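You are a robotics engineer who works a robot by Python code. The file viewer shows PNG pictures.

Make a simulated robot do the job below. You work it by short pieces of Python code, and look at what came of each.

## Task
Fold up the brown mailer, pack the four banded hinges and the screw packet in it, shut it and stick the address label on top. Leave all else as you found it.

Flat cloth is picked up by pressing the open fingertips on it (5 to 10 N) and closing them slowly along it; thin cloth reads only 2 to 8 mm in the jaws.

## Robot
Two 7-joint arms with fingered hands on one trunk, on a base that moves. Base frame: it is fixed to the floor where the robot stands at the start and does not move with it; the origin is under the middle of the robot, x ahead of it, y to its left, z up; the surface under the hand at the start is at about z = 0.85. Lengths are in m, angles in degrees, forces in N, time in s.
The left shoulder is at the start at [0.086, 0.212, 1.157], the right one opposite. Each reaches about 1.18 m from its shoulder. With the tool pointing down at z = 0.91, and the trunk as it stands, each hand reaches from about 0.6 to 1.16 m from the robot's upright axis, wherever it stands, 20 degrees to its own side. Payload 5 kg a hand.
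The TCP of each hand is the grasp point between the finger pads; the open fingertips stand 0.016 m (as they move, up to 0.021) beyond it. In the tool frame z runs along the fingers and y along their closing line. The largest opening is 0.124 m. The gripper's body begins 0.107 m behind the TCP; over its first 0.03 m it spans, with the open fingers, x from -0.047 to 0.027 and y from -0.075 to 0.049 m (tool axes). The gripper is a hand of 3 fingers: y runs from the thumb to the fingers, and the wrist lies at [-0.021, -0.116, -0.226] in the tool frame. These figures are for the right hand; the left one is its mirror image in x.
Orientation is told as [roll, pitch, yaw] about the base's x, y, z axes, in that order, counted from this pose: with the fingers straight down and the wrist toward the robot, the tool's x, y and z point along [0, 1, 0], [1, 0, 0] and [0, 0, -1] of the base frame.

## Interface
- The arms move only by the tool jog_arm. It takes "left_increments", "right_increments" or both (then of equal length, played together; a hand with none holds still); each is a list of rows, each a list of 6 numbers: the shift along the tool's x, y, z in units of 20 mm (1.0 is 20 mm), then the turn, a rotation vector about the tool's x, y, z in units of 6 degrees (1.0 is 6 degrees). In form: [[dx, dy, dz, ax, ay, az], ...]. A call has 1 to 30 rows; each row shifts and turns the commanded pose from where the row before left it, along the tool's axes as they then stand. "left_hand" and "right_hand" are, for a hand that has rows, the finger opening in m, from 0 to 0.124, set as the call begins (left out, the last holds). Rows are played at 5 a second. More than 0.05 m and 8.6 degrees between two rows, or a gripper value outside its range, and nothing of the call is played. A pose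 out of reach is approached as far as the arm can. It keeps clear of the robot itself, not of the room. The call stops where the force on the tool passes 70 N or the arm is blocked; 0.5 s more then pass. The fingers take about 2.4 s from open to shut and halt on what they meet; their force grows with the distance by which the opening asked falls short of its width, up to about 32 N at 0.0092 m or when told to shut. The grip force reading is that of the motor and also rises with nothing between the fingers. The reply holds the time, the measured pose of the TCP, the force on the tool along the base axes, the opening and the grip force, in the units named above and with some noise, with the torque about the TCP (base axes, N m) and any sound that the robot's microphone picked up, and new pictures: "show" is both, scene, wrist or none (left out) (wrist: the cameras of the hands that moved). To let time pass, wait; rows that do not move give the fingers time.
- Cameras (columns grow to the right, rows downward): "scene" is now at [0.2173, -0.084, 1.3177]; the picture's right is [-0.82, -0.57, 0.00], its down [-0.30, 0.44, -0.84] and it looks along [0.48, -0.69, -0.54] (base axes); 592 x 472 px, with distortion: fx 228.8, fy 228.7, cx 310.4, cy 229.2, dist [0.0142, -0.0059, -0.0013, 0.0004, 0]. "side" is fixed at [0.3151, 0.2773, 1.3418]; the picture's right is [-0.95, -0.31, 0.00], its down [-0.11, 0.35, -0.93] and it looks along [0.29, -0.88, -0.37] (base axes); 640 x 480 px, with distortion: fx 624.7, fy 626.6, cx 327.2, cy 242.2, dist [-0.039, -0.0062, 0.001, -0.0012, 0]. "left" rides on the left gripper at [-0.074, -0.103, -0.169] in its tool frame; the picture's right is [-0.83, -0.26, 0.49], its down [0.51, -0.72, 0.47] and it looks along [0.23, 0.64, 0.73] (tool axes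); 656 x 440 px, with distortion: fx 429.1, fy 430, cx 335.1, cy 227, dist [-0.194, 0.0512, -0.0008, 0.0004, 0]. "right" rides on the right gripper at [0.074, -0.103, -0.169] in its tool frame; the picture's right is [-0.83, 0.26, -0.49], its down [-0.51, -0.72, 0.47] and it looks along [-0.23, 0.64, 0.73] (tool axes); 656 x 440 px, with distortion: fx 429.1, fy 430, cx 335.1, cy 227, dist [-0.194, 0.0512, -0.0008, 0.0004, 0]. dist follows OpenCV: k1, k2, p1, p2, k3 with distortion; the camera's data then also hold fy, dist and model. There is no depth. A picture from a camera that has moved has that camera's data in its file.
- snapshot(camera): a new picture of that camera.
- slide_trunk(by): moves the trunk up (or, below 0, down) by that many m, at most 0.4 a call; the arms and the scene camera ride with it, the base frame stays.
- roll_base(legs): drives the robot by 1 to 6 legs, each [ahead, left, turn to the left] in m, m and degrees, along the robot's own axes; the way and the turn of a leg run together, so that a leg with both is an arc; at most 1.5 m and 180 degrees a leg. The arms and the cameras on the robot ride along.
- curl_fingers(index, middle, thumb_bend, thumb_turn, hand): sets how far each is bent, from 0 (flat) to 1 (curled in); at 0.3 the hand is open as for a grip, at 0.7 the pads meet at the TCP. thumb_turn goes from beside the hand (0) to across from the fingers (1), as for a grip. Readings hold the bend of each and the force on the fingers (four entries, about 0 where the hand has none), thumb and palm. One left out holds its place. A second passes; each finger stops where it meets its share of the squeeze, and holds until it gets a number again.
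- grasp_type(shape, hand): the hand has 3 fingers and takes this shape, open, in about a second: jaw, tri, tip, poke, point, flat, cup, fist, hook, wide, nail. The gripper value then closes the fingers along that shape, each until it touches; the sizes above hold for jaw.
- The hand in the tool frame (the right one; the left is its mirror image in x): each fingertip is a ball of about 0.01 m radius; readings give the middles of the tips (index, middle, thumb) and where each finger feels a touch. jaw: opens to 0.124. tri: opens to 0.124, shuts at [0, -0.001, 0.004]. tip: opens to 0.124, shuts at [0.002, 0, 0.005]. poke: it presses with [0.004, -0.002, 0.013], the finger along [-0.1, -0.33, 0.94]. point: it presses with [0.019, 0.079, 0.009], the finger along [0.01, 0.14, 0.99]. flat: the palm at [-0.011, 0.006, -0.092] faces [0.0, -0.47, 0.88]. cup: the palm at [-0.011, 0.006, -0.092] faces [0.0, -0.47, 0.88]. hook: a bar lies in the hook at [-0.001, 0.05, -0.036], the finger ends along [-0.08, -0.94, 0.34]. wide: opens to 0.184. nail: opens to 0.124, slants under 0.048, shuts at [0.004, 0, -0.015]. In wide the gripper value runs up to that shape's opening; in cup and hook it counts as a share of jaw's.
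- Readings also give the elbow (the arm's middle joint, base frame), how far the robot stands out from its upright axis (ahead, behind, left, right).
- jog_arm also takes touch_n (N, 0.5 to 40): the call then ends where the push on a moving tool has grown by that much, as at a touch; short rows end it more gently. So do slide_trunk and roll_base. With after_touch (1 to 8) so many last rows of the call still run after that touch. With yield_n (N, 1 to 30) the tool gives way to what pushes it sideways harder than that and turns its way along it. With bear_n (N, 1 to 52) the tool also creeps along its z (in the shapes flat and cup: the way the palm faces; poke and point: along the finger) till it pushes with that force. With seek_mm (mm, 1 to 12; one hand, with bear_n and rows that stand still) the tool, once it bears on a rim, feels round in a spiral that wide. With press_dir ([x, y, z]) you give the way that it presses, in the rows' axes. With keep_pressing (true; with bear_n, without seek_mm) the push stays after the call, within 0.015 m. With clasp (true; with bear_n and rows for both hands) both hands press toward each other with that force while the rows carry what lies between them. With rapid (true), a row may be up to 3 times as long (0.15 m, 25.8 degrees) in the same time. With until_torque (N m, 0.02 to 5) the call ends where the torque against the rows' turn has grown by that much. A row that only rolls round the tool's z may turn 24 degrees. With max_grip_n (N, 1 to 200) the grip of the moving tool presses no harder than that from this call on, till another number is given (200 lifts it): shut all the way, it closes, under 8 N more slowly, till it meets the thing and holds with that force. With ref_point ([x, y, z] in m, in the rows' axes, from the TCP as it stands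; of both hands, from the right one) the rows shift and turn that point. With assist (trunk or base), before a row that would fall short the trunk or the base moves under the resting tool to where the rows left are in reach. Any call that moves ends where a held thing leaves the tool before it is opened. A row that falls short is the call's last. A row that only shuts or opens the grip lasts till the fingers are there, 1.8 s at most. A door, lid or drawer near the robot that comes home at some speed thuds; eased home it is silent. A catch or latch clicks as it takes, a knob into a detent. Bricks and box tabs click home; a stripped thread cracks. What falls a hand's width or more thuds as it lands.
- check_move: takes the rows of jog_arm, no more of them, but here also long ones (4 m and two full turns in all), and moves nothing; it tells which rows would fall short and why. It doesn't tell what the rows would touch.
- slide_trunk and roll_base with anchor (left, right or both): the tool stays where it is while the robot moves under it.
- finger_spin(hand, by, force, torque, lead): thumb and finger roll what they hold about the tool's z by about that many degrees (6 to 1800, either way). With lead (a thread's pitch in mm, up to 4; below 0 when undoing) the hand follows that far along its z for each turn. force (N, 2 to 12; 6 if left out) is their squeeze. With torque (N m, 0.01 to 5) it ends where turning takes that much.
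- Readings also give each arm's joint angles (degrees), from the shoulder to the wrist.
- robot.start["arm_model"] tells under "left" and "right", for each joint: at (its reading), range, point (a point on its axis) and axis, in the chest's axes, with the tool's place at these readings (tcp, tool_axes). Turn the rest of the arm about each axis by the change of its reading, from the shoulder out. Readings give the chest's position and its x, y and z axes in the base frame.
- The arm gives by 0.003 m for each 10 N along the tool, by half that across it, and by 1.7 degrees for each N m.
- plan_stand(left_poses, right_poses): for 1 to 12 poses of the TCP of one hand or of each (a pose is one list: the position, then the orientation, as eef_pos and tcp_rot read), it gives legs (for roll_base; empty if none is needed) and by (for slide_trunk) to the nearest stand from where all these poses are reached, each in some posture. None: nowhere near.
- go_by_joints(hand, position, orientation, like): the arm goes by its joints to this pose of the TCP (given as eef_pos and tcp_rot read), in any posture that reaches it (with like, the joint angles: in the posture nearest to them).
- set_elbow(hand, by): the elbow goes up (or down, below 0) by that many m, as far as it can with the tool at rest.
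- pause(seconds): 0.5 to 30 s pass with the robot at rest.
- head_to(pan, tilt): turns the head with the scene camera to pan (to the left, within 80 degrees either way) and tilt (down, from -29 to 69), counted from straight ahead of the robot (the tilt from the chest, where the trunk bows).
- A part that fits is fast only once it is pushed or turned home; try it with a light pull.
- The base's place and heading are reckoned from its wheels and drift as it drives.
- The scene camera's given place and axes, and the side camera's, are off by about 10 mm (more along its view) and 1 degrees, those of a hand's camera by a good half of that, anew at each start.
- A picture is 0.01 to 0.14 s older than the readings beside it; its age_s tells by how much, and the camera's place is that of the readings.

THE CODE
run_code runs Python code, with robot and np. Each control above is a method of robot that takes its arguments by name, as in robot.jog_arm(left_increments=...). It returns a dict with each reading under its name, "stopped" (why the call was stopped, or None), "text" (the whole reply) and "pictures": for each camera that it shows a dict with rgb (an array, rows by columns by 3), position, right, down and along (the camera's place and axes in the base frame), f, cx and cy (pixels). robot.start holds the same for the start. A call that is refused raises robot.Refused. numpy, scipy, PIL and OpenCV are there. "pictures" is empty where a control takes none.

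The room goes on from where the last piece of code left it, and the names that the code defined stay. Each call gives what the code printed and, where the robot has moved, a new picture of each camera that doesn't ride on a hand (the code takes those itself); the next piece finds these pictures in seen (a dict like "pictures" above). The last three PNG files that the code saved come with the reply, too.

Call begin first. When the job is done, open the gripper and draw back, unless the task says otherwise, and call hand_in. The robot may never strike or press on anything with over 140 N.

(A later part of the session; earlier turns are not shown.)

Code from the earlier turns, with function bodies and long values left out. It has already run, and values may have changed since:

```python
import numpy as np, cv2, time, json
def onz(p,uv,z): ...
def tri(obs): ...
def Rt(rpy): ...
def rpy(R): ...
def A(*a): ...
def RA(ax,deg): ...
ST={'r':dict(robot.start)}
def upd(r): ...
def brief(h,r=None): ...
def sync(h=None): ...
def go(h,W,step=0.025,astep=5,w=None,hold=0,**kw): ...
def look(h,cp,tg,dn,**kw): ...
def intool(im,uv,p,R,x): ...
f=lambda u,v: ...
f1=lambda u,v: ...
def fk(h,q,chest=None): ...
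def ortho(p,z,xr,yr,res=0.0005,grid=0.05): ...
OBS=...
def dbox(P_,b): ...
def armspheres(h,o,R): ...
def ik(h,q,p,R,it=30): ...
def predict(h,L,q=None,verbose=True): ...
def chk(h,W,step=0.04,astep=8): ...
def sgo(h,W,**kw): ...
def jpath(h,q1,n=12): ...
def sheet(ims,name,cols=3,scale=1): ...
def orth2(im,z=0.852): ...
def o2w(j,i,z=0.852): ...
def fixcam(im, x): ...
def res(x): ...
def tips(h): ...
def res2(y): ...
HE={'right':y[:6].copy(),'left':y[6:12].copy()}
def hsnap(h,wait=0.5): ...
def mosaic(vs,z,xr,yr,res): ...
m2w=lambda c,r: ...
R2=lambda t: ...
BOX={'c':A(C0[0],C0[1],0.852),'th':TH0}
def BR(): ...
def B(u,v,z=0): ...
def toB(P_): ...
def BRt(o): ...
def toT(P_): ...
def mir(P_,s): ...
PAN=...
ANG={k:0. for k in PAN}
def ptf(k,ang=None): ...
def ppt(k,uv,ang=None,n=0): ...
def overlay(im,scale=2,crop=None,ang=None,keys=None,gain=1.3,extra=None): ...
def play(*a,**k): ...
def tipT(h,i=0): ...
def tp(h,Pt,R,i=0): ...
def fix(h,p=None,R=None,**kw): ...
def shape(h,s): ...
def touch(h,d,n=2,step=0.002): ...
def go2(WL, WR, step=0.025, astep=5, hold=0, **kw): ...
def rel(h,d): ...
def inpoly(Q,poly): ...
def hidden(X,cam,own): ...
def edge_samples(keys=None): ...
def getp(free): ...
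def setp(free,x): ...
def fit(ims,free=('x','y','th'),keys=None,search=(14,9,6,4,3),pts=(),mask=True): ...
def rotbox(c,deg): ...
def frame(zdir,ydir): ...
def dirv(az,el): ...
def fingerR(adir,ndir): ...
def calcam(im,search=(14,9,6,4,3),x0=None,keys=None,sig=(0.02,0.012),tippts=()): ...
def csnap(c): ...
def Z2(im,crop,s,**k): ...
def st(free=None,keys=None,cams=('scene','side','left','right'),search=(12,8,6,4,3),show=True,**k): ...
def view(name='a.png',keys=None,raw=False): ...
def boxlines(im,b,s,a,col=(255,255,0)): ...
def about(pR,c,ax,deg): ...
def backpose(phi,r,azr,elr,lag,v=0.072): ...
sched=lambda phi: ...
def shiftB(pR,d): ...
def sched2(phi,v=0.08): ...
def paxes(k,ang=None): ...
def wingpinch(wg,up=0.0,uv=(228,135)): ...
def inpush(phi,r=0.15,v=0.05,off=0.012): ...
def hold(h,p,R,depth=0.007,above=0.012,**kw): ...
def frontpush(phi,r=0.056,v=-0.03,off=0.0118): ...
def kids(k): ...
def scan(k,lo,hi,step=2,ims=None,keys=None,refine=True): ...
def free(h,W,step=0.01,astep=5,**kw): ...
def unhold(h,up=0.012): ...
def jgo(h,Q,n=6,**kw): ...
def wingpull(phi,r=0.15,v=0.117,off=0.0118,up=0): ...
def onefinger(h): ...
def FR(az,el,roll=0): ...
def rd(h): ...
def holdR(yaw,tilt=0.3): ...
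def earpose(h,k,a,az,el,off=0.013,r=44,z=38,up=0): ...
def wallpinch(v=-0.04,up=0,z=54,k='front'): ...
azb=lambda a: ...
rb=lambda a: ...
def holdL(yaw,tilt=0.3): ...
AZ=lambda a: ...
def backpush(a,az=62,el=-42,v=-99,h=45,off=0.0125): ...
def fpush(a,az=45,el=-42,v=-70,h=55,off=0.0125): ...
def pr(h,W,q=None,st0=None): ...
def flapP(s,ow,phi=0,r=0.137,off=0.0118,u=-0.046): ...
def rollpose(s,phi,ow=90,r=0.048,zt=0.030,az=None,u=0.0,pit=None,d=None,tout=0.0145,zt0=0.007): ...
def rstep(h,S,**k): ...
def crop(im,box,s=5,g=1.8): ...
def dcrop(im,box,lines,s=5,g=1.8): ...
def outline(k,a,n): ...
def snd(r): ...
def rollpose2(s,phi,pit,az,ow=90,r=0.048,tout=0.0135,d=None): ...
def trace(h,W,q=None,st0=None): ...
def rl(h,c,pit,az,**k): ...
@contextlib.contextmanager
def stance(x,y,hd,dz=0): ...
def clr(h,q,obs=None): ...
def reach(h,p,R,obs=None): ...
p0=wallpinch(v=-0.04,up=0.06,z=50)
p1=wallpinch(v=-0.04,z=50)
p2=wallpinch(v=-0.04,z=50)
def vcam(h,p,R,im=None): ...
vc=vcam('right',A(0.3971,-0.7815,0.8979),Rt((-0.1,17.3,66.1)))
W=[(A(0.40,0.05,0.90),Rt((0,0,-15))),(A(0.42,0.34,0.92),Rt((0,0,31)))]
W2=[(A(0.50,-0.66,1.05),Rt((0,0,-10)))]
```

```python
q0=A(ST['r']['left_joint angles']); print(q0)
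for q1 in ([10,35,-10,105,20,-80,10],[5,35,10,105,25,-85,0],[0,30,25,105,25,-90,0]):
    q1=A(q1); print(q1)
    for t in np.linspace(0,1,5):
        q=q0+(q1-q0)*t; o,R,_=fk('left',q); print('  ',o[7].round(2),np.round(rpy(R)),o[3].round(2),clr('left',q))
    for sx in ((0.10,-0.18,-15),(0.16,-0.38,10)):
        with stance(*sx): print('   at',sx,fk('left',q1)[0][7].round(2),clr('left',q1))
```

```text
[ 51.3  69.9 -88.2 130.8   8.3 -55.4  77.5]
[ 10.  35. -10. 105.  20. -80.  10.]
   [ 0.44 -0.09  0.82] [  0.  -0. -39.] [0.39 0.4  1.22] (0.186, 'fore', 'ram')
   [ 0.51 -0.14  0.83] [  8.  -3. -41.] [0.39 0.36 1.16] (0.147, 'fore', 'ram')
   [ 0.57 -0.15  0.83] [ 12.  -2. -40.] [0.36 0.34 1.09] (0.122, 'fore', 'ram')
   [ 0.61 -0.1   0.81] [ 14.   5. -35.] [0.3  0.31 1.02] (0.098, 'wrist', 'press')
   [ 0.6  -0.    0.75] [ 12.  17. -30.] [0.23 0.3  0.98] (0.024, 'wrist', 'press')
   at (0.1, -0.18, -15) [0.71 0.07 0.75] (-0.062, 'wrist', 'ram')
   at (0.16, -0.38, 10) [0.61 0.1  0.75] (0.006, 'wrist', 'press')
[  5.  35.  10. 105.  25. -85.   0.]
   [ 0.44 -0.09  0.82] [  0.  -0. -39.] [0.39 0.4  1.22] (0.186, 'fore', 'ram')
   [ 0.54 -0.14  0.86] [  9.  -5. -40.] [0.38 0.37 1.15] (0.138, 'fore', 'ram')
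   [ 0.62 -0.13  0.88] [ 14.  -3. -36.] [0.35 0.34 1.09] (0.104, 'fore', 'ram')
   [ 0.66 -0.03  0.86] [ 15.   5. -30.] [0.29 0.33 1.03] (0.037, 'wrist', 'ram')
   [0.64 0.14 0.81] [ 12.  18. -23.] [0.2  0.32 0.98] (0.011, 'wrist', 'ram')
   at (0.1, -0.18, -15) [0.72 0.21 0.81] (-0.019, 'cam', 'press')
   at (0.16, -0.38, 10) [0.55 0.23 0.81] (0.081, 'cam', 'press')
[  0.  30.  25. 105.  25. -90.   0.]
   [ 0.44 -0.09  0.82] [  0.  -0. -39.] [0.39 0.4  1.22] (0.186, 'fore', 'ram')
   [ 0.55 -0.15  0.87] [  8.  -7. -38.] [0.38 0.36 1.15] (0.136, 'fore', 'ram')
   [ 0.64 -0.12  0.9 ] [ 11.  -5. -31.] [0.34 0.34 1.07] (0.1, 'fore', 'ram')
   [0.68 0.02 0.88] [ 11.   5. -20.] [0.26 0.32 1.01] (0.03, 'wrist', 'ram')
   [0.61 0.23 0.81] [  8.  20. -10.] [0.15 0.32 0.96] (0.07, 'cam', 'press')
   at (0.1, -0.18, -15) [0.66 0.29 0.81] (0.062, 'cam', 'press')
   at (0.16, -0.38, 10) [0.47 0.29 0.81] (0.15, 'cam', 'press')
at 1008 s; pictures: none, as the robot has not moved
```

```python
for Q in ([[10,55,-25,130,15,-80,30],[-20,25,50,118,25,-95,0]],[[5,55,-15,132,15,-85,30],[-25,22,60,118,20,-95,0]]):
    qa=q0
    for q1 in Q:
        q1=A(q1); print(q1)
        for t in np.linspace(0,1,5)[1:]:
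            q=qa+(q1-qa)*t; o,R,_=fk('left',q); print('  ',o[7].round(2),np.round(rpy(R)),o[3].round(2),clr('left',q))
        qa=q1
    for sx in ((0.10,-0.18,-15),(0.16,-0.38,10)):
        with stance(*sx): print('   at',sx,fk('left',q1)[0][7].round(2),clr('left',q1))
```

```text
[ 10.  55. -25. 130.  15. -80.  30.]
   [ 0.47 -0.11  0.84] [  6.  -2. -41.] [0.38 0.39 1.18] (0.179, 'fore', 'ram')
   [ 0.49 -0.11  0.86] [ 11.  -2. -42.] [0.35 0.39 1.15] (0.177, 'fore', 'ram')
   [ 0.52 -0.09  0.87] [ 16.   0. -41.] [0.32 0.39 1.11] (0.177, 'fore', 'ram')
   [ 0.54 -0.03  0.88] [ 21.   5. -38.] [0.28 0.4  1.08] (0.169, 'wrist', 'ram')
[-20.  25.  50. 118.  25. -95.   0.]
   [0.58 0.03 0.9 ] [ 19.   5. -28.] [0.23 0.39 1.04] (0.129, 'wrist', 'ram')
   [0.59 0.13 0.89] [ 17.   8. -17.] [0.16 0.38 1.01] (0.111, 'wrist', 'ram')
   [0.55 0.27 0.88] [15. 14. -5.] [0.09 0.38 0.99] (0.155, 'cam', 'press')
   [0.46 0.42 0.87] [16. 21.  9.] [0.01 0.37 0.99] (0.262, 'cam', 'press')
   at (0.1, -0.18, -15) [0.47 0.44 0.87] (0.247, 'cam', 'press')
   at (0.16, -0.38, 10) [0.23 0.34 0.87] (0.349, 'cam', 'press')
[  5.  55. -15. 132.  15. -85.  30.]
   [ 0.47 -0.11  0.85] [  6.  -3. -40.] [0.38 0.39 1.18] (0.179, 'fore', 'ram')
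   [ 0.51 -0.11  0.88] [ 12.  -3. -39.] [0.35 0.39 1.14] (0.178, 'fore', 'ram')
   [ 0.54 -0.06  0.9 ] [ 17.  -1. -36.] [0.31 0.4  1.11] (0.181, 'fore', 'ram')
   [0.55 0.02 0.92] [ 23.   4. -31.] [0.26 0.42 1.09] (0.168, 'wrist', 'ram')
[-25.  22.  60. 118.  20. -95.   0.]
   [0.59 0.09 0.93] [ 21.   4. -20.] [0.2  0.4  1.04] (0.136, 'wrist', 'ram')
   [0.58 0.22 0.92] [20.  7. -8.] [0.13 0.4  1.01] (0.139, 'cam', 'ram')
   [0.52 0.37 0.9 ] [20. 13.  7.] [0.05 0.39 1.  ] (0.198, 'cam', 'press')
   [0.39 0.52 0.89] [23. 19. 22.] [-0.04  0.38  1.  ] (0.344, 'cam', 'press')
   at (0.1, -0.18, -15) [0.38 0.53 0.89] (0.334, 'cam', 'press')
   at (0.16, -0.38, 10) [0.12 0.38 0.89] (0.425, 'cam', 'bench')
at 1008 s; pictures: none, as the robot has not moved
```

```python
def byj(h,q1):
    o,R,_=fk(h,A(q1))
    try:
        upd(robot.go_by_joints(hand=h,position=[float(x) for x in o[7]],orientation=[float(x) for x in rpy(R)],like=[float(x) for x in q1]))
    except robot.Refused as e:
        print('REFUSED',e); return False
    sync(h); brief(h); return True
if byj('left',[10,55,-25,130,15,-80,30]): byj('left',[-20,25,50,118,25,-95,0])
print(ST['r']['stands out'])
```

```text
left pos [0.5365, -0.0301, 0.8818] rot [20.6, 4.4, -37.9] F [0.2, 0.0, 0.0] w 0.0349 ff [0.1, 0.0, 0.1, 0.0, 0.0, 0.0] elb [0.2804, 0.401, 1.0865] q [10.3, 55.2, -25.4, 130.0, 14.8, -79.7, 30.6] 
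left pos [0.4564, 0.4206, 0.8675] rot [15.9, 20.9, 8.4] F [-0.2, 0.2, -0.9] w 0.0349 ff [0.1, 0.0, 0.1, 0.0, 0.1, 0.1] elb [0.0078, 0.3806, 0.9932] q [-20.5, 25.5, 49.8, 118.2, 25.5, -95.1, 0.5] 
[0.804, 0.265, 0.762, 0.574]
at 1015 s; pictures: scene, side
```

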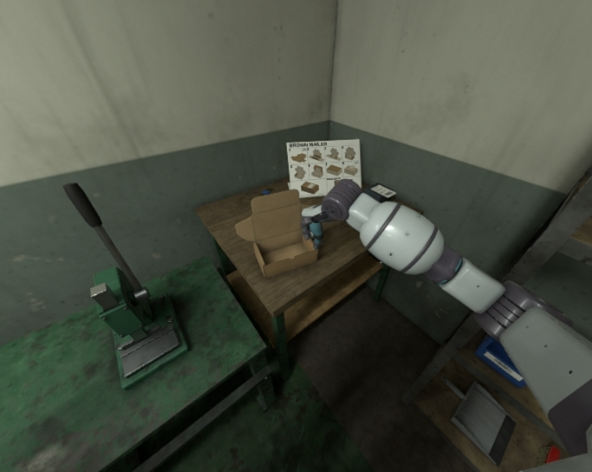

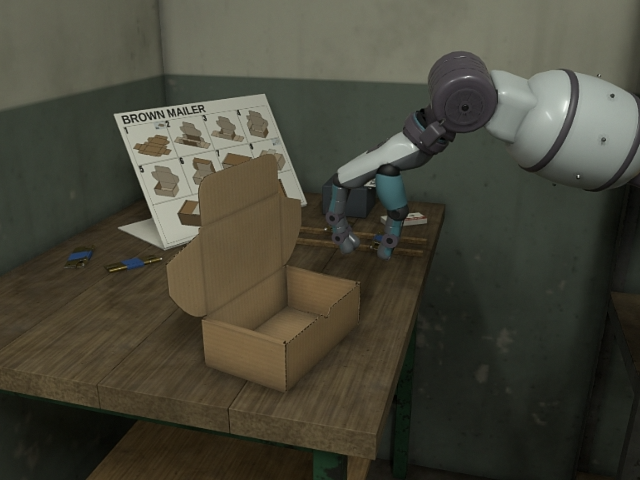

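```python
def boxobs():
    X=np.vstack([ppt(k,PAN[k][3]) for k in ('lid','tuck')]); OBS['lid']=(tuple(X.min(0)),tuple(X.max(0)))
    X=ppt('wgR',PAN['wgR'][3]); OBS['wingR']=(tuple(X.min(0)),tuple(X.max(0)))
boxobs(); print(OBS['lid'],OBS['wingR'])
q0=A(ST['r']['right_joint angles']); print(q0)
for seed in ([25,15,15,95,10,-95,0],[30,22,0,95,15,-90,0]):
    q1,e=ik('right',A(seed),A(0.30,-0.78,1.06),Rt((0,-10,-45)),80); print(q1.round(),e)
    for t in np.linspace(0,1,5):
        q=q0+(q1-q0)*t; o,R,_=fk('right',q); print('  ',o[7].round(2),np.round(rpy(R)),o[3].round(2),clr('right',q))
    for t in (0.33,0.66,1):
        sx=A(-0.05,-0.098,-28.6)*(1-t)+A(0.10,-0.18,-15)*t
        with stance(*sx): print('   at',sx,fk('right',q1)[0][7].round(2),fk('right',q1)[0][3].round(2),clr('right',q1))
```

```text
((np.float64(0.6807454399004719), np.float64(-0.6057398120055235), np.float64(0.9240986868439136)), (np.float64(0.7244368777610398), np.float64(-0.41494079806027917), np.float64(1.120602309773455))) ((np.float64(0.6695590905253321), np.float64(-0.6682290490392582), np.float64(0.9266974122743145)), (np.float64(0.6847067968342259), np.float64(-0.6039578098726538), np.float64(1.046638585985123)))
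[ 56.5  37.  -48.6 104.   40.6 -75.4  30.6]
[ 27.  15.  17. 120.   9. -94.   3.] 2.3095841975646934e-05
   [ 0.53 -0.54  1.01] [  0.  -0. -10.] [-0.   -0.67  1.11] (0.116, 'upper', 'shelf')
   [ 0.53 -0.57  1.07] [ -0.  -8. -13.] [ 0.   -0.63  1.07] (0.154, 'upper', 'shelf')
   [ 0.5  -0.63  1.1 ] [  0. -13. -20.] [-0.01 -0.59  1.02] (0.197, 'upper', 'shelf')
   [ 0.42 -0.71  1.1 ] [  1. -14. -31.] [-0.03 -0.54  0.98] (0.171, 'fore', 'shelf')
   [ 0.3  -0.78  1.06] [ -0. -10. -45.] [-0.05 -0.49  0.94] (0.133, 'wrist', 'shelf')
   at [ -0.0005  -0.1251 -24.112 ] [ 0.4  -0.78  1.06] [ 0.03 -0.51  0.94] (0.159, 'fore', 'shelf')
   at [  0.049   -0.1521 -19.624 ] [ 0.5  -0.77  1.06] [ 0.11 -0.54  0.94] (0.208, 'fore', 'shelf')
   at [  0.1   -0.18 -15.  ] [ 0.6  -0.76  1.06] [ 0.19 -0.56  0.94] (0.156, 'cam', 'lid')
[ 25.  22.  13. 120.  14. -92.  12.] 1.253282617471258e-05
   [ 0.53 -0.54  1.01] [  0.  -0. -10.] [-0.   -0.67  1.11] (0.116, 'upper', 'shelf')
   [ 0.52 -0.58  1.05] [  1.  -6. -14.] [-0.01 -0.64  1.07] (0.146, 'upper', 'shelf')
   [ 0.48 -0.63  1.08] [  1. -10. -22.] [-0.03 -0.61  1.03] (0.18, 'upper', 'shelf')
   [ 0.41 -0.71  1.08] [  1. -12. -32.] [-0.06 -0.57  0.99] (0.154, 'fore', 'shelf')
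   [ 0.3  -0.78  1.06] [ -0. -10. -45.] [-0.1  -0.53  0.95] (0.125, 'fore', 'shelf')
   at [ -0.0005  -0.1251 -24.112 ] [ 0.4  -0.78  1.06] [-0.02 -0.55  0.95] (0.139, 'fore', 'shelf')
   at [  0.049   -0.1521 -19.624 ] [ 0.5  -0.77  1.06] [ 0.07 -0.58  0.95] (0.186, 'fore', 'shelf')
   at [  0.1   -0.18 -15.  ] [ 0.6  -0.76  1.06] [ 0.15 -0.61  0.95] (0.156, 'cam', 'lid')
at 1015 s; pictures: none, as the robot has not moved
```

```python
byj('right',q1)
def drive(x,y,hd,**k):
    x0,y0,h0=ST['r']['robot x, y, heading']; d=RA((0,0,1),-h0)@A(x-x0,y-y0,0); legs=[]
    if np.hypot(*d[:2])>0.004: legs.append([float(d[0]),float(d[1]),0.0])
    if abs(hd-h0)>0.5: legs.append([0.0,0.0,float(hd-h0)])
    r=upd(robot.roll_base(legs=legs,**k)); sync(); print('base',r['robot x, y, heading'],r['stopped'],snd(r)); brief('right'); return r
drive(0.10,-0.18,-15)
st()
```

```text
right pos [0.2995, -0.7797, 1.0602] rot [0.0, -9.9, -44.9] F [-0.8, -0.2, -1.2] w 0.0336 ff [0.1, 0.1, 0.1, 0.0, 0.0, 0.1] elb [-0.2293, -0.6627, 1.0873] q [22.6, 51.8, -6.2, 120.1, 28.2, -80.5, 41.1] 
base [0.104, -0.1787, -21.0] stopped in leg 2: the robot was blocked (the scanner: something stands in an arm's way); the commanded pose is now the measured one ['stops so far: 1', "stopped in leg 2: the robot was blocked (the scanner: something stands in an arm's way); the commanded pose is now the measured one"]
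right pos [0.5415, -0.8117, 1.0603] rot [-0.2, -9.8, -37.2] F [0.7, -0.6, 0.4] w 0.0336 ff [0.0, 0.0, 0.0, 0.1, 0.0, 0.0] elb [0.0007, -0.766, 1.0866] q [22.7, 51.8, -6.2, 120.1, 28.1, -80.6, 41.1] STOP stopped in leg 2: the robot was blocked (the scanner: something stands in an arm's way); the commanded pose is now the measured one
at 1022 s; pictures: scene, side, a.png
```

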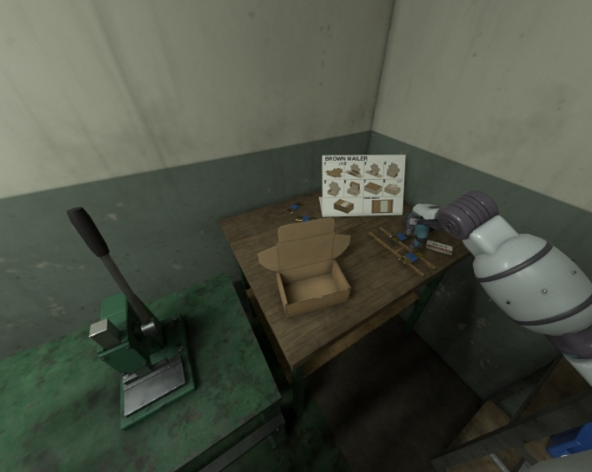

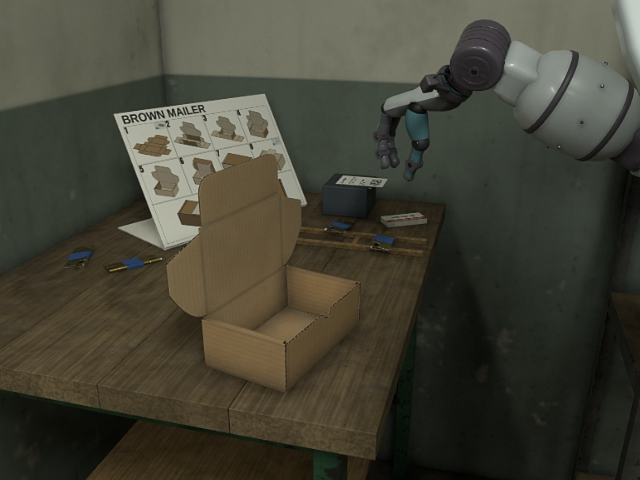

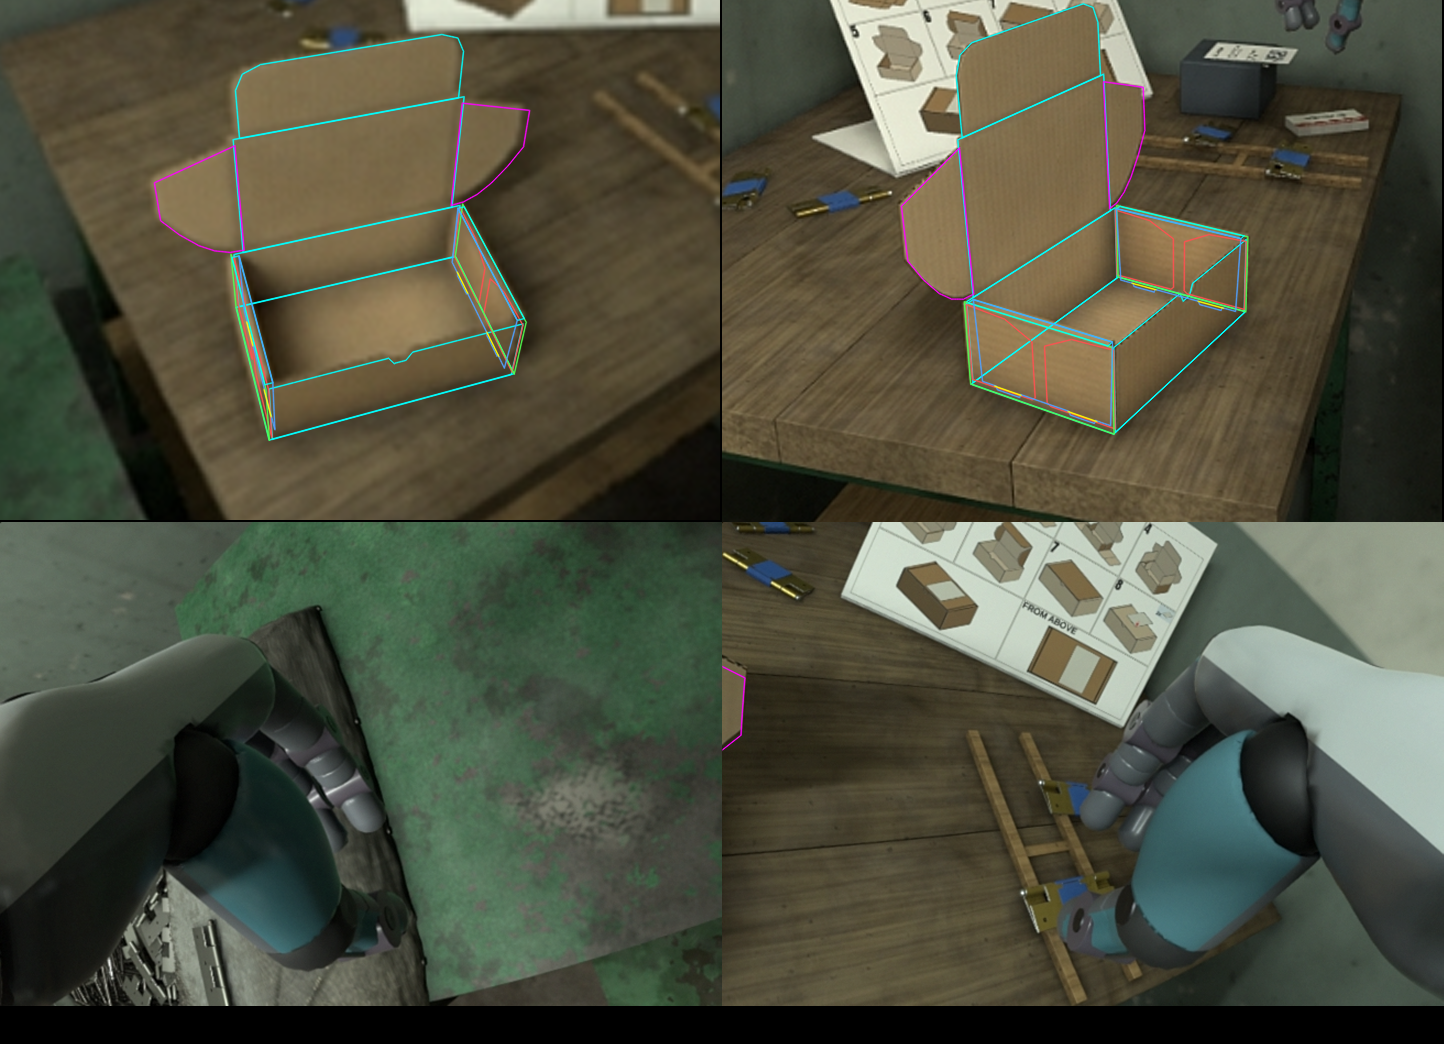

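```python
brief('left')
T=[]
for pan in (65,-78):
    r=upd(robot.head_to(pan=pan,tilt=35)); T.append(fixcam(r['pictures']['scene'],HE['scene']))
upd(robot.head_to(pan=-12,tilt=42))
sheet(T,'a.png',2,1.3); HL=T[0]; HR=T[1]
```

```text
left pos [0.5356, 0.4005, 0.8676] rot [15.9, 20.8, 16.1] F [-0.7, -0.7, -1.0] w 0.0349 ff [0.0, 0.1, 0.1, 0.0, 0.1, 0.0] elb [0.0986, 0.2936, 0.9936] q [-20.6, 25.5, 49.6, 118.0, 25.3, -95.0, 0.5] STOP stopped in leg 2: the robot was blocked (the scanner: something stands in an arm's way); the commanded pose is now the measured one
at 1028 s; pictures: scene, side, a.png
```

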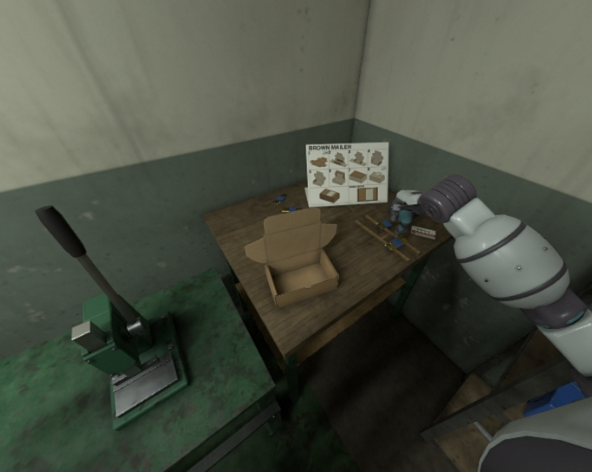

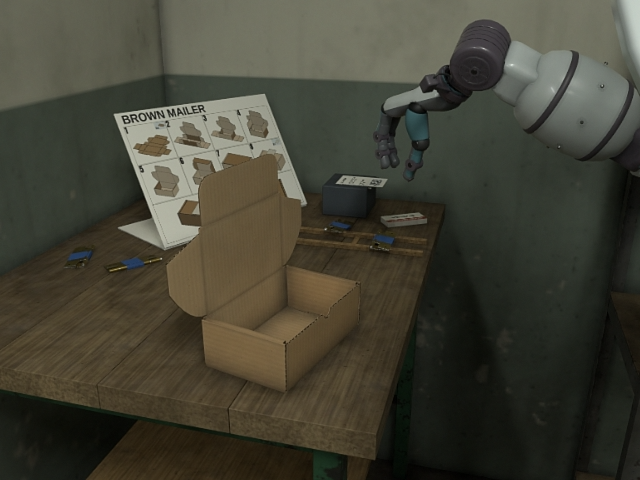

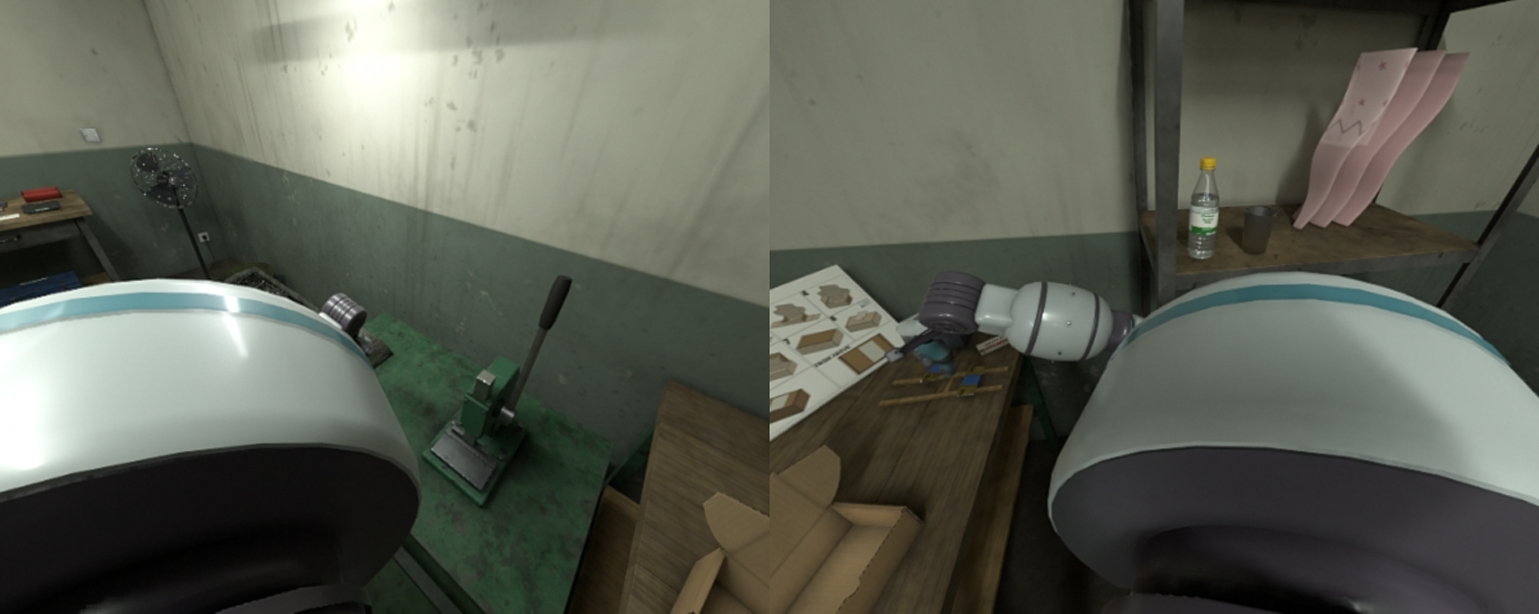

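```python
OBS['sack']=((0.42,0.36,0.6),(0.95,0.9,0.85))
upd(robot.set_elbow(hand='right',by=-0.06)); sync(); brief('right')
upd(robot.set_elbow(hand='right',by=-0.05)); sync(); brief('right')
W=[(A(0.54,0.40,1.0),None),(A(0.50,0.42,1.08),Rt((10,-5,25)))]
trace('left',W)
```

```text
right pos [0.5412, -0.8119, 1.0602] rot [-0.1, -9.8, -37.2] F [-0.5, 0.3, 0.6] w 0.0336 ff [0.1, 0.1, 0.1, 0.0, 0.0, 0.0] elb [0.3728, -0.3614, 1.0264] q [47.5, -19.7, 45.9, 120.1, -15.5, -91.5, -39.8] 
right pos [0.5417, -0.8115, 1.0606] rot [-0.2, -9.8, -37.2] F [0.0, 0.7, 0.8] w 0.0336 ff [0.1, 0.0, 0.0, 0.1, 0.1, 0.1] elb [0.3106, -0.4083, 0.9783] q [39.9, -11.4, 36.4, 120.1, -9.2, -94.0, -28.1] 
   [-274.0, 859.0, 148.0] (0.154, 'fore', 'sack') 0.0 [-18.0, 33.0, 58.0, 125.0, 33.0, -111.0, 2.0] [0.14, 0.34, 1.02]
   [-317.0, 870.0, 228.0] (0.233, 'fore', 'sack') 0.0 [-17.0, 21.0, 75.0, 139.0, 33.0, -99.0, 3.0] [0.09, 0.27, 0.98]
at 1033 s; pictures: scene, side
```

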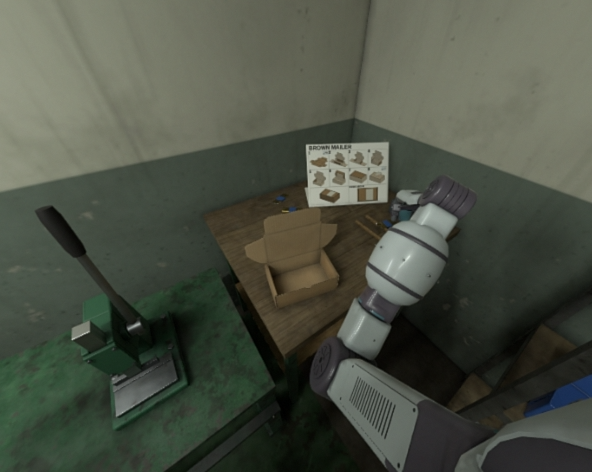

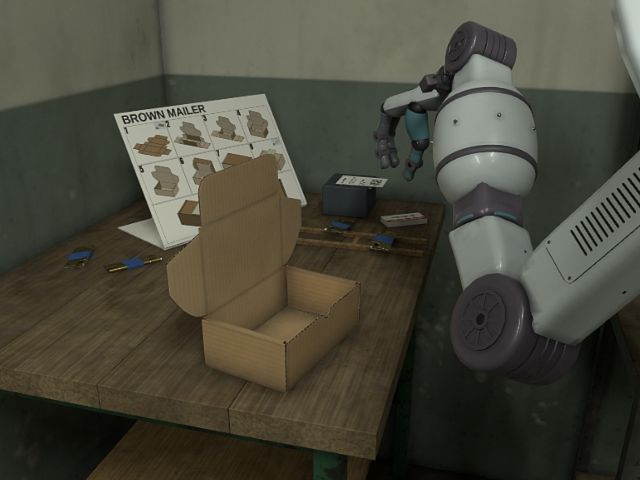

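```python
upd(robot.set_elbow(hand='right',by=-0.04)); sync(); brief('right')
sgo('left',[(A(0.53,0.40,0.98),Rt((14,8,18)))],step=0.02,hold=1,quiet=True); brief('left')
V=[(A(0.56,-0.93,1.02),Rt((0,10,-25))),(A(0.55,-1.03,1.03),Rt((0,12,-35))),(A(0.50,-1.08,1.03),Rt((0,5,-55)))]
OBS['disp']=((0.62,-1.2,0.85),(0.79,-1.07,0.94))
trace('right',V)
```

```text
right pos [0.5403, -0.8103, 1.0604] rot [-0.2, -9.8, -37.2] F [-0.3, -0.7, 0.6] w 0.0336 ff [0.0, 0.0, 0.0, 0.1, 0.0, 0.0] elb [0.2159, -0.4976, 0.9408] q [31.0, 3.9, 24.0, 120.1, 1.7, -95.2, -9.2] 
  pred left clear (0.164, 'fore', 'sack') ikerr 0.0000 q [-21.  24.  60. 130.  29. -96.   2.] elb [0.08 0.29 1.  ]
   NOTE ['stops so far: 1']
left pos [0.5296, 0.3993, 0.9783] rot [13.9, 7.9, 17.9] F [-0.2, -0.3, 0.3] w 0.0349 ff [0.0, 0.0, 0.0, 0.0, 0.1, 0.0] elb [0.0798, 0.2927, 0.9961] q [-21.4, 23.4, 60.7, 130.4, 29.1, -96.3, 2.4] 
   [15.0, -440.0, 168.0] (0.188, 'upper', 'table') 0.0 [44.0, 17.0, 24.0, 89.0, 11.0, -103.0, -21.0] [0.25, -0.63, 1.02]
   [26.0, -540.0, 178.0] (0.149, 'wrist', 'wall') 0.0 [52.0, 23.0, 25.0, 75.0, 7.0, -98.0, -18.0] [0.26, -0.68, 1.07]
   [-13.0, -599.0, 178.0] (0.144, 'wrist', 'wall') 0.0 [48.0, 23.0, 31.0, 80.0, -1.0, -92.0, -5.0] [0.24, -0.68, 1.05]
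at 1036 s; pictures: scene, side
```

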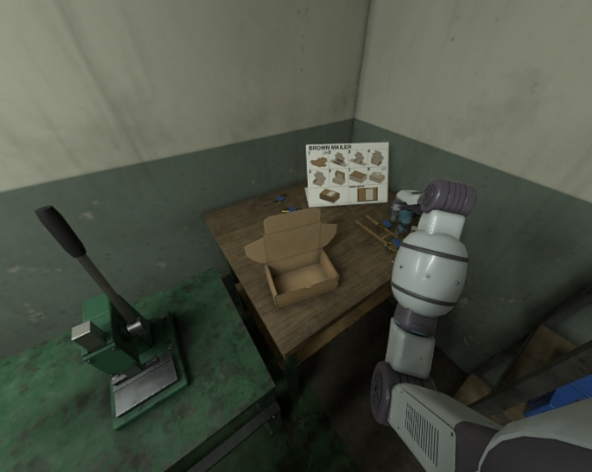

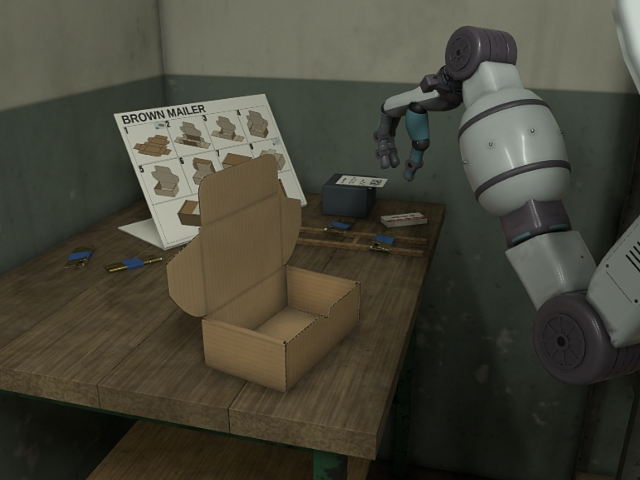

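```python
V=[(A(0.54,-0.97,1.0),Rt((0,10,-25))),(A(0.53,-1.06,1.01),Rt((0,10,-35))),(A(0.46,-1.10,1.0),Rt((0,3,-50)))]
SV=[]
for v_ in V:
    sgo('right',[v_],step=0.02,hold=2,quiet=True); SV.append(hsnap('right',0.5))
sheet([np.clip(s['rgb']*1.5,0,255).astype('u1') for s in SV],'a.png',2,1.15)
```

```text
pred right clear (0.192, 'upper', 'table') ikerr 0.0000 q [  44.   20.   26.   85.   13. -100.  -24.] elb [ 0.24 -0.65  1.02]
   NOTE ['stops so far: 1']
  pred right clear (0.123, 'wrist', 'wall') ikerr 0.0000 q [ 48.  29.  22.  72.  15. -93. -15.] elb [ 0.22 -0.71  1.07]
   NOTE ['stops so far: 1']
  pred right clear (0.115, 'upper', 'shelf') ikerr 0.0000 q [ 40.  29.  30.  80.  12. -87.  -6.] elb [ 0.17 -0.7   1.03]
   NOTE ['stops so far: 1']
at 1044 s; pictures: scene, side, a.png
```

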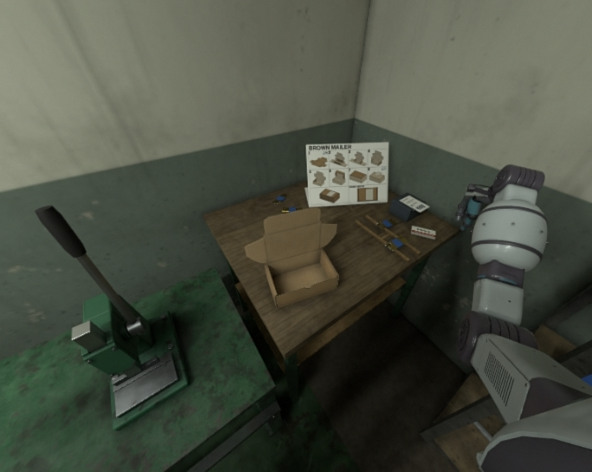

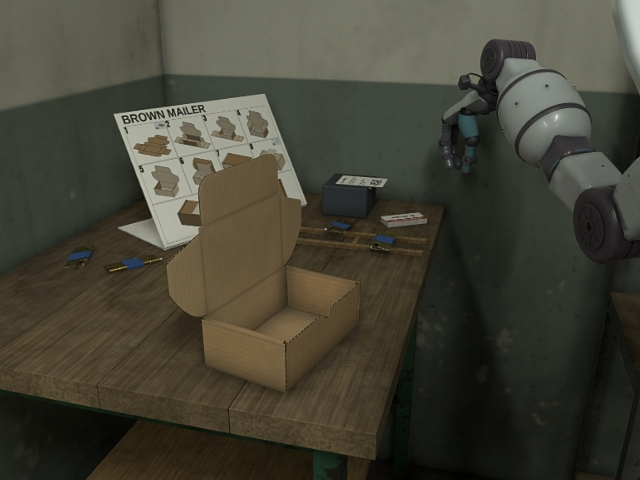

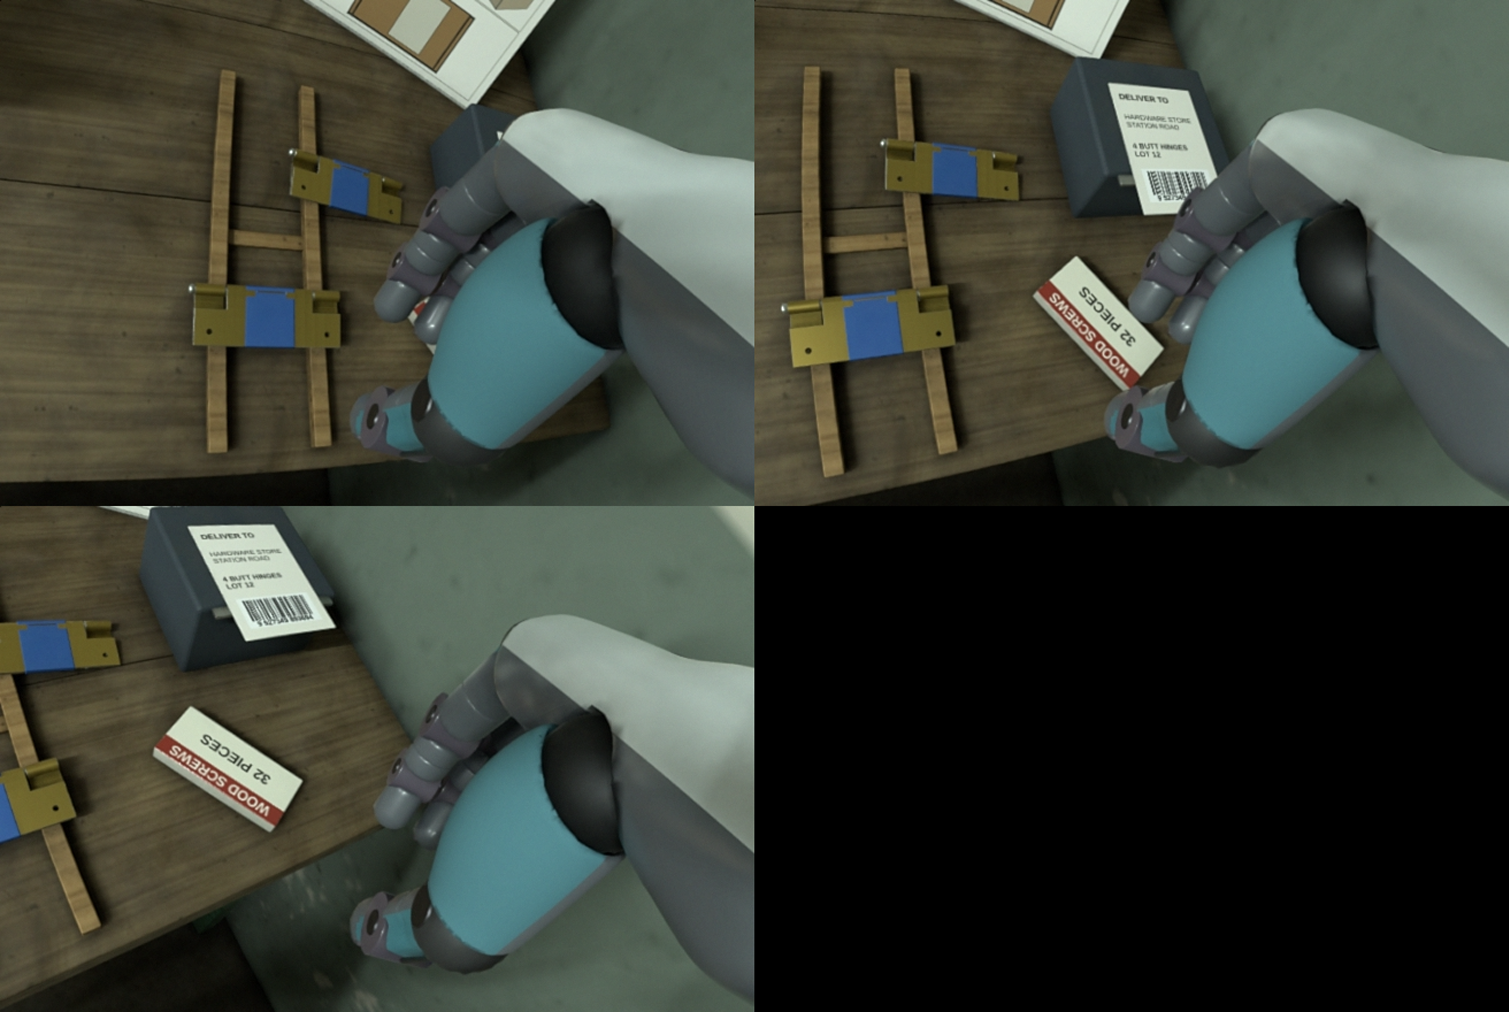

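```python
def SP(i,x,y,sc=1.15): return (SV[i],((x-(i%2)*656*sc+0.5)/sc-0.5,(y-(i//2)*440*sc+0.5)/sc-0.5))
PT={'h1 nl':[(0,193,345),(1,793,367)],'h1 nr':[(0,340,347),(1,955,346),(2,76,817)],'h1 ball':[(0,191,288),(1,785,308)],'h1 kr':[(0,339,294),(1,948,290),(2,58,763)],
'h2 nl':[(0,292,194),(1,886,191)],'h2 nr':[(0,402,224),(1,1019,199),(2,120,663)],'h2 ball':[(0,293,152),(1,884,144)],'h2 kr':[(0,403,185),(1,1020,160),(2,112,626)],
'rl n':[(0,217,451),(1,833,474)],'rl f':[(0,228,72),(1,812,68)],'rr n':[(0,321,446),(1,948,452),(2,91,931)],'rr f':[(0,307,87),(1,902,70)],
'pk t':[(1,1077,257),(2,190,707)],'pk l':[(1,1033,293),(2,153,750)],'pk r':[(1,1166,349),(2,304,783)],'pk b':[(1,1127,387),(2,271,827)],
'lb fl':[(1,1109,83),(2,189,526)],'lb fr':[(1,1187,91),(2,273,525)],'lb nl':[(1,1143,214),(2,246,641)]}
X3={}
for k,o in PT.items():
    X,e=tri([SP(*a) for a in o]); X3[k]=X; print(k,X.round(4),[x.tolist() for x in e])
sheet([crop(SV[0],(150,220,320,330),5,1.6),crop(SV[0],(230,110,400,220),5,1.6),crop(SV[2],(110,160,280,300),5,1.4),crop(SV[2],(120,0,310,140),4.4,1.4)],'a.png',2)
```

```text
h1 nl [ 0.5688 -0.894   0.862 ] [[-0.0, -0.5], [0.1, 0.5]]
h1 nr [ 0.5732 -0.9955  0.8632] [[-0.2, 0.5], [-0.5, -0.1], [0.4, -0.6]]
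h1 ball [ 0.6069 -0.8897  0.8618] [[-0.0, -0.2], [0.0, 0.2]]
h1 kr [ 0.6121 -0.9947  0.8642] [[-0.5, 1.0], [-0.3, -0.1], [0.4, -1.3]]
h2 nl [ 0.6867 -0.9561  0.8682] [[-0.0, 0.7], [-0.1, -0.7]]
h2 nr [ 0.6846 -1.056   0.8575] [[-0.1, -0.5], [-0.2, 0.8], [0.3, -0.3]]
h2 ball [ 0.7241 -0.955   0.8701] [[-0.0, 0.2], [-0.0, -0.2]]
h2 kr [ 0.7232 -1.0606  0.8555] [[-0.2, 1.1], [-1.4, -0.6], [1.2, -1.0]]
rl n [ 0.5025 -0.9128  0.859 ] [[-0.0, -0.2], [0.0, 0.2]]
rl f [ 0.8027 -0.8978  0.8563] [[-0.0, -0.4], [0.1, 0.4]]
rr n [ 0.5052 -0.9829  0.8558] [[-0.2, 0.1], [-0.8, 0.7], [0.9, -1.1]]
rr f [ 0.8065 -0.9685  0.8567] [[-0.0, 0.1], [-0.0, -0.1]]
pk t [ 0.6323 -1.0935  0.8632] [[-0.8, 0.3], [0.8, -0.5]]
pk l [ 0.6085 -1.0578  0.8552] [[0.2, -0.1], [-0.2, 0.1]]
pk r [ 0.5533 -1.1595  0.8531] [[-1.2, 0.5], [1.1, -0.8]]
pk b [ 0.5288 -1.1184  0.8537] [[-1.1, 0.5], [1.0, -0.7]]
lb fl [ 0.7543 -1.12    0.9252] [[0.2, -0.1], [-0.2, 0.1]]
lb fr [ 0.7608 -1.1974  0.922 ] [[0.1, -0.0], [-0.1, 0.0]]
lb nl [ 0.6422 -1.1266  0.9204] [[0.1, -0.0], [-0.1, 0.1]]
at 1044 s; pictures: a.png
```

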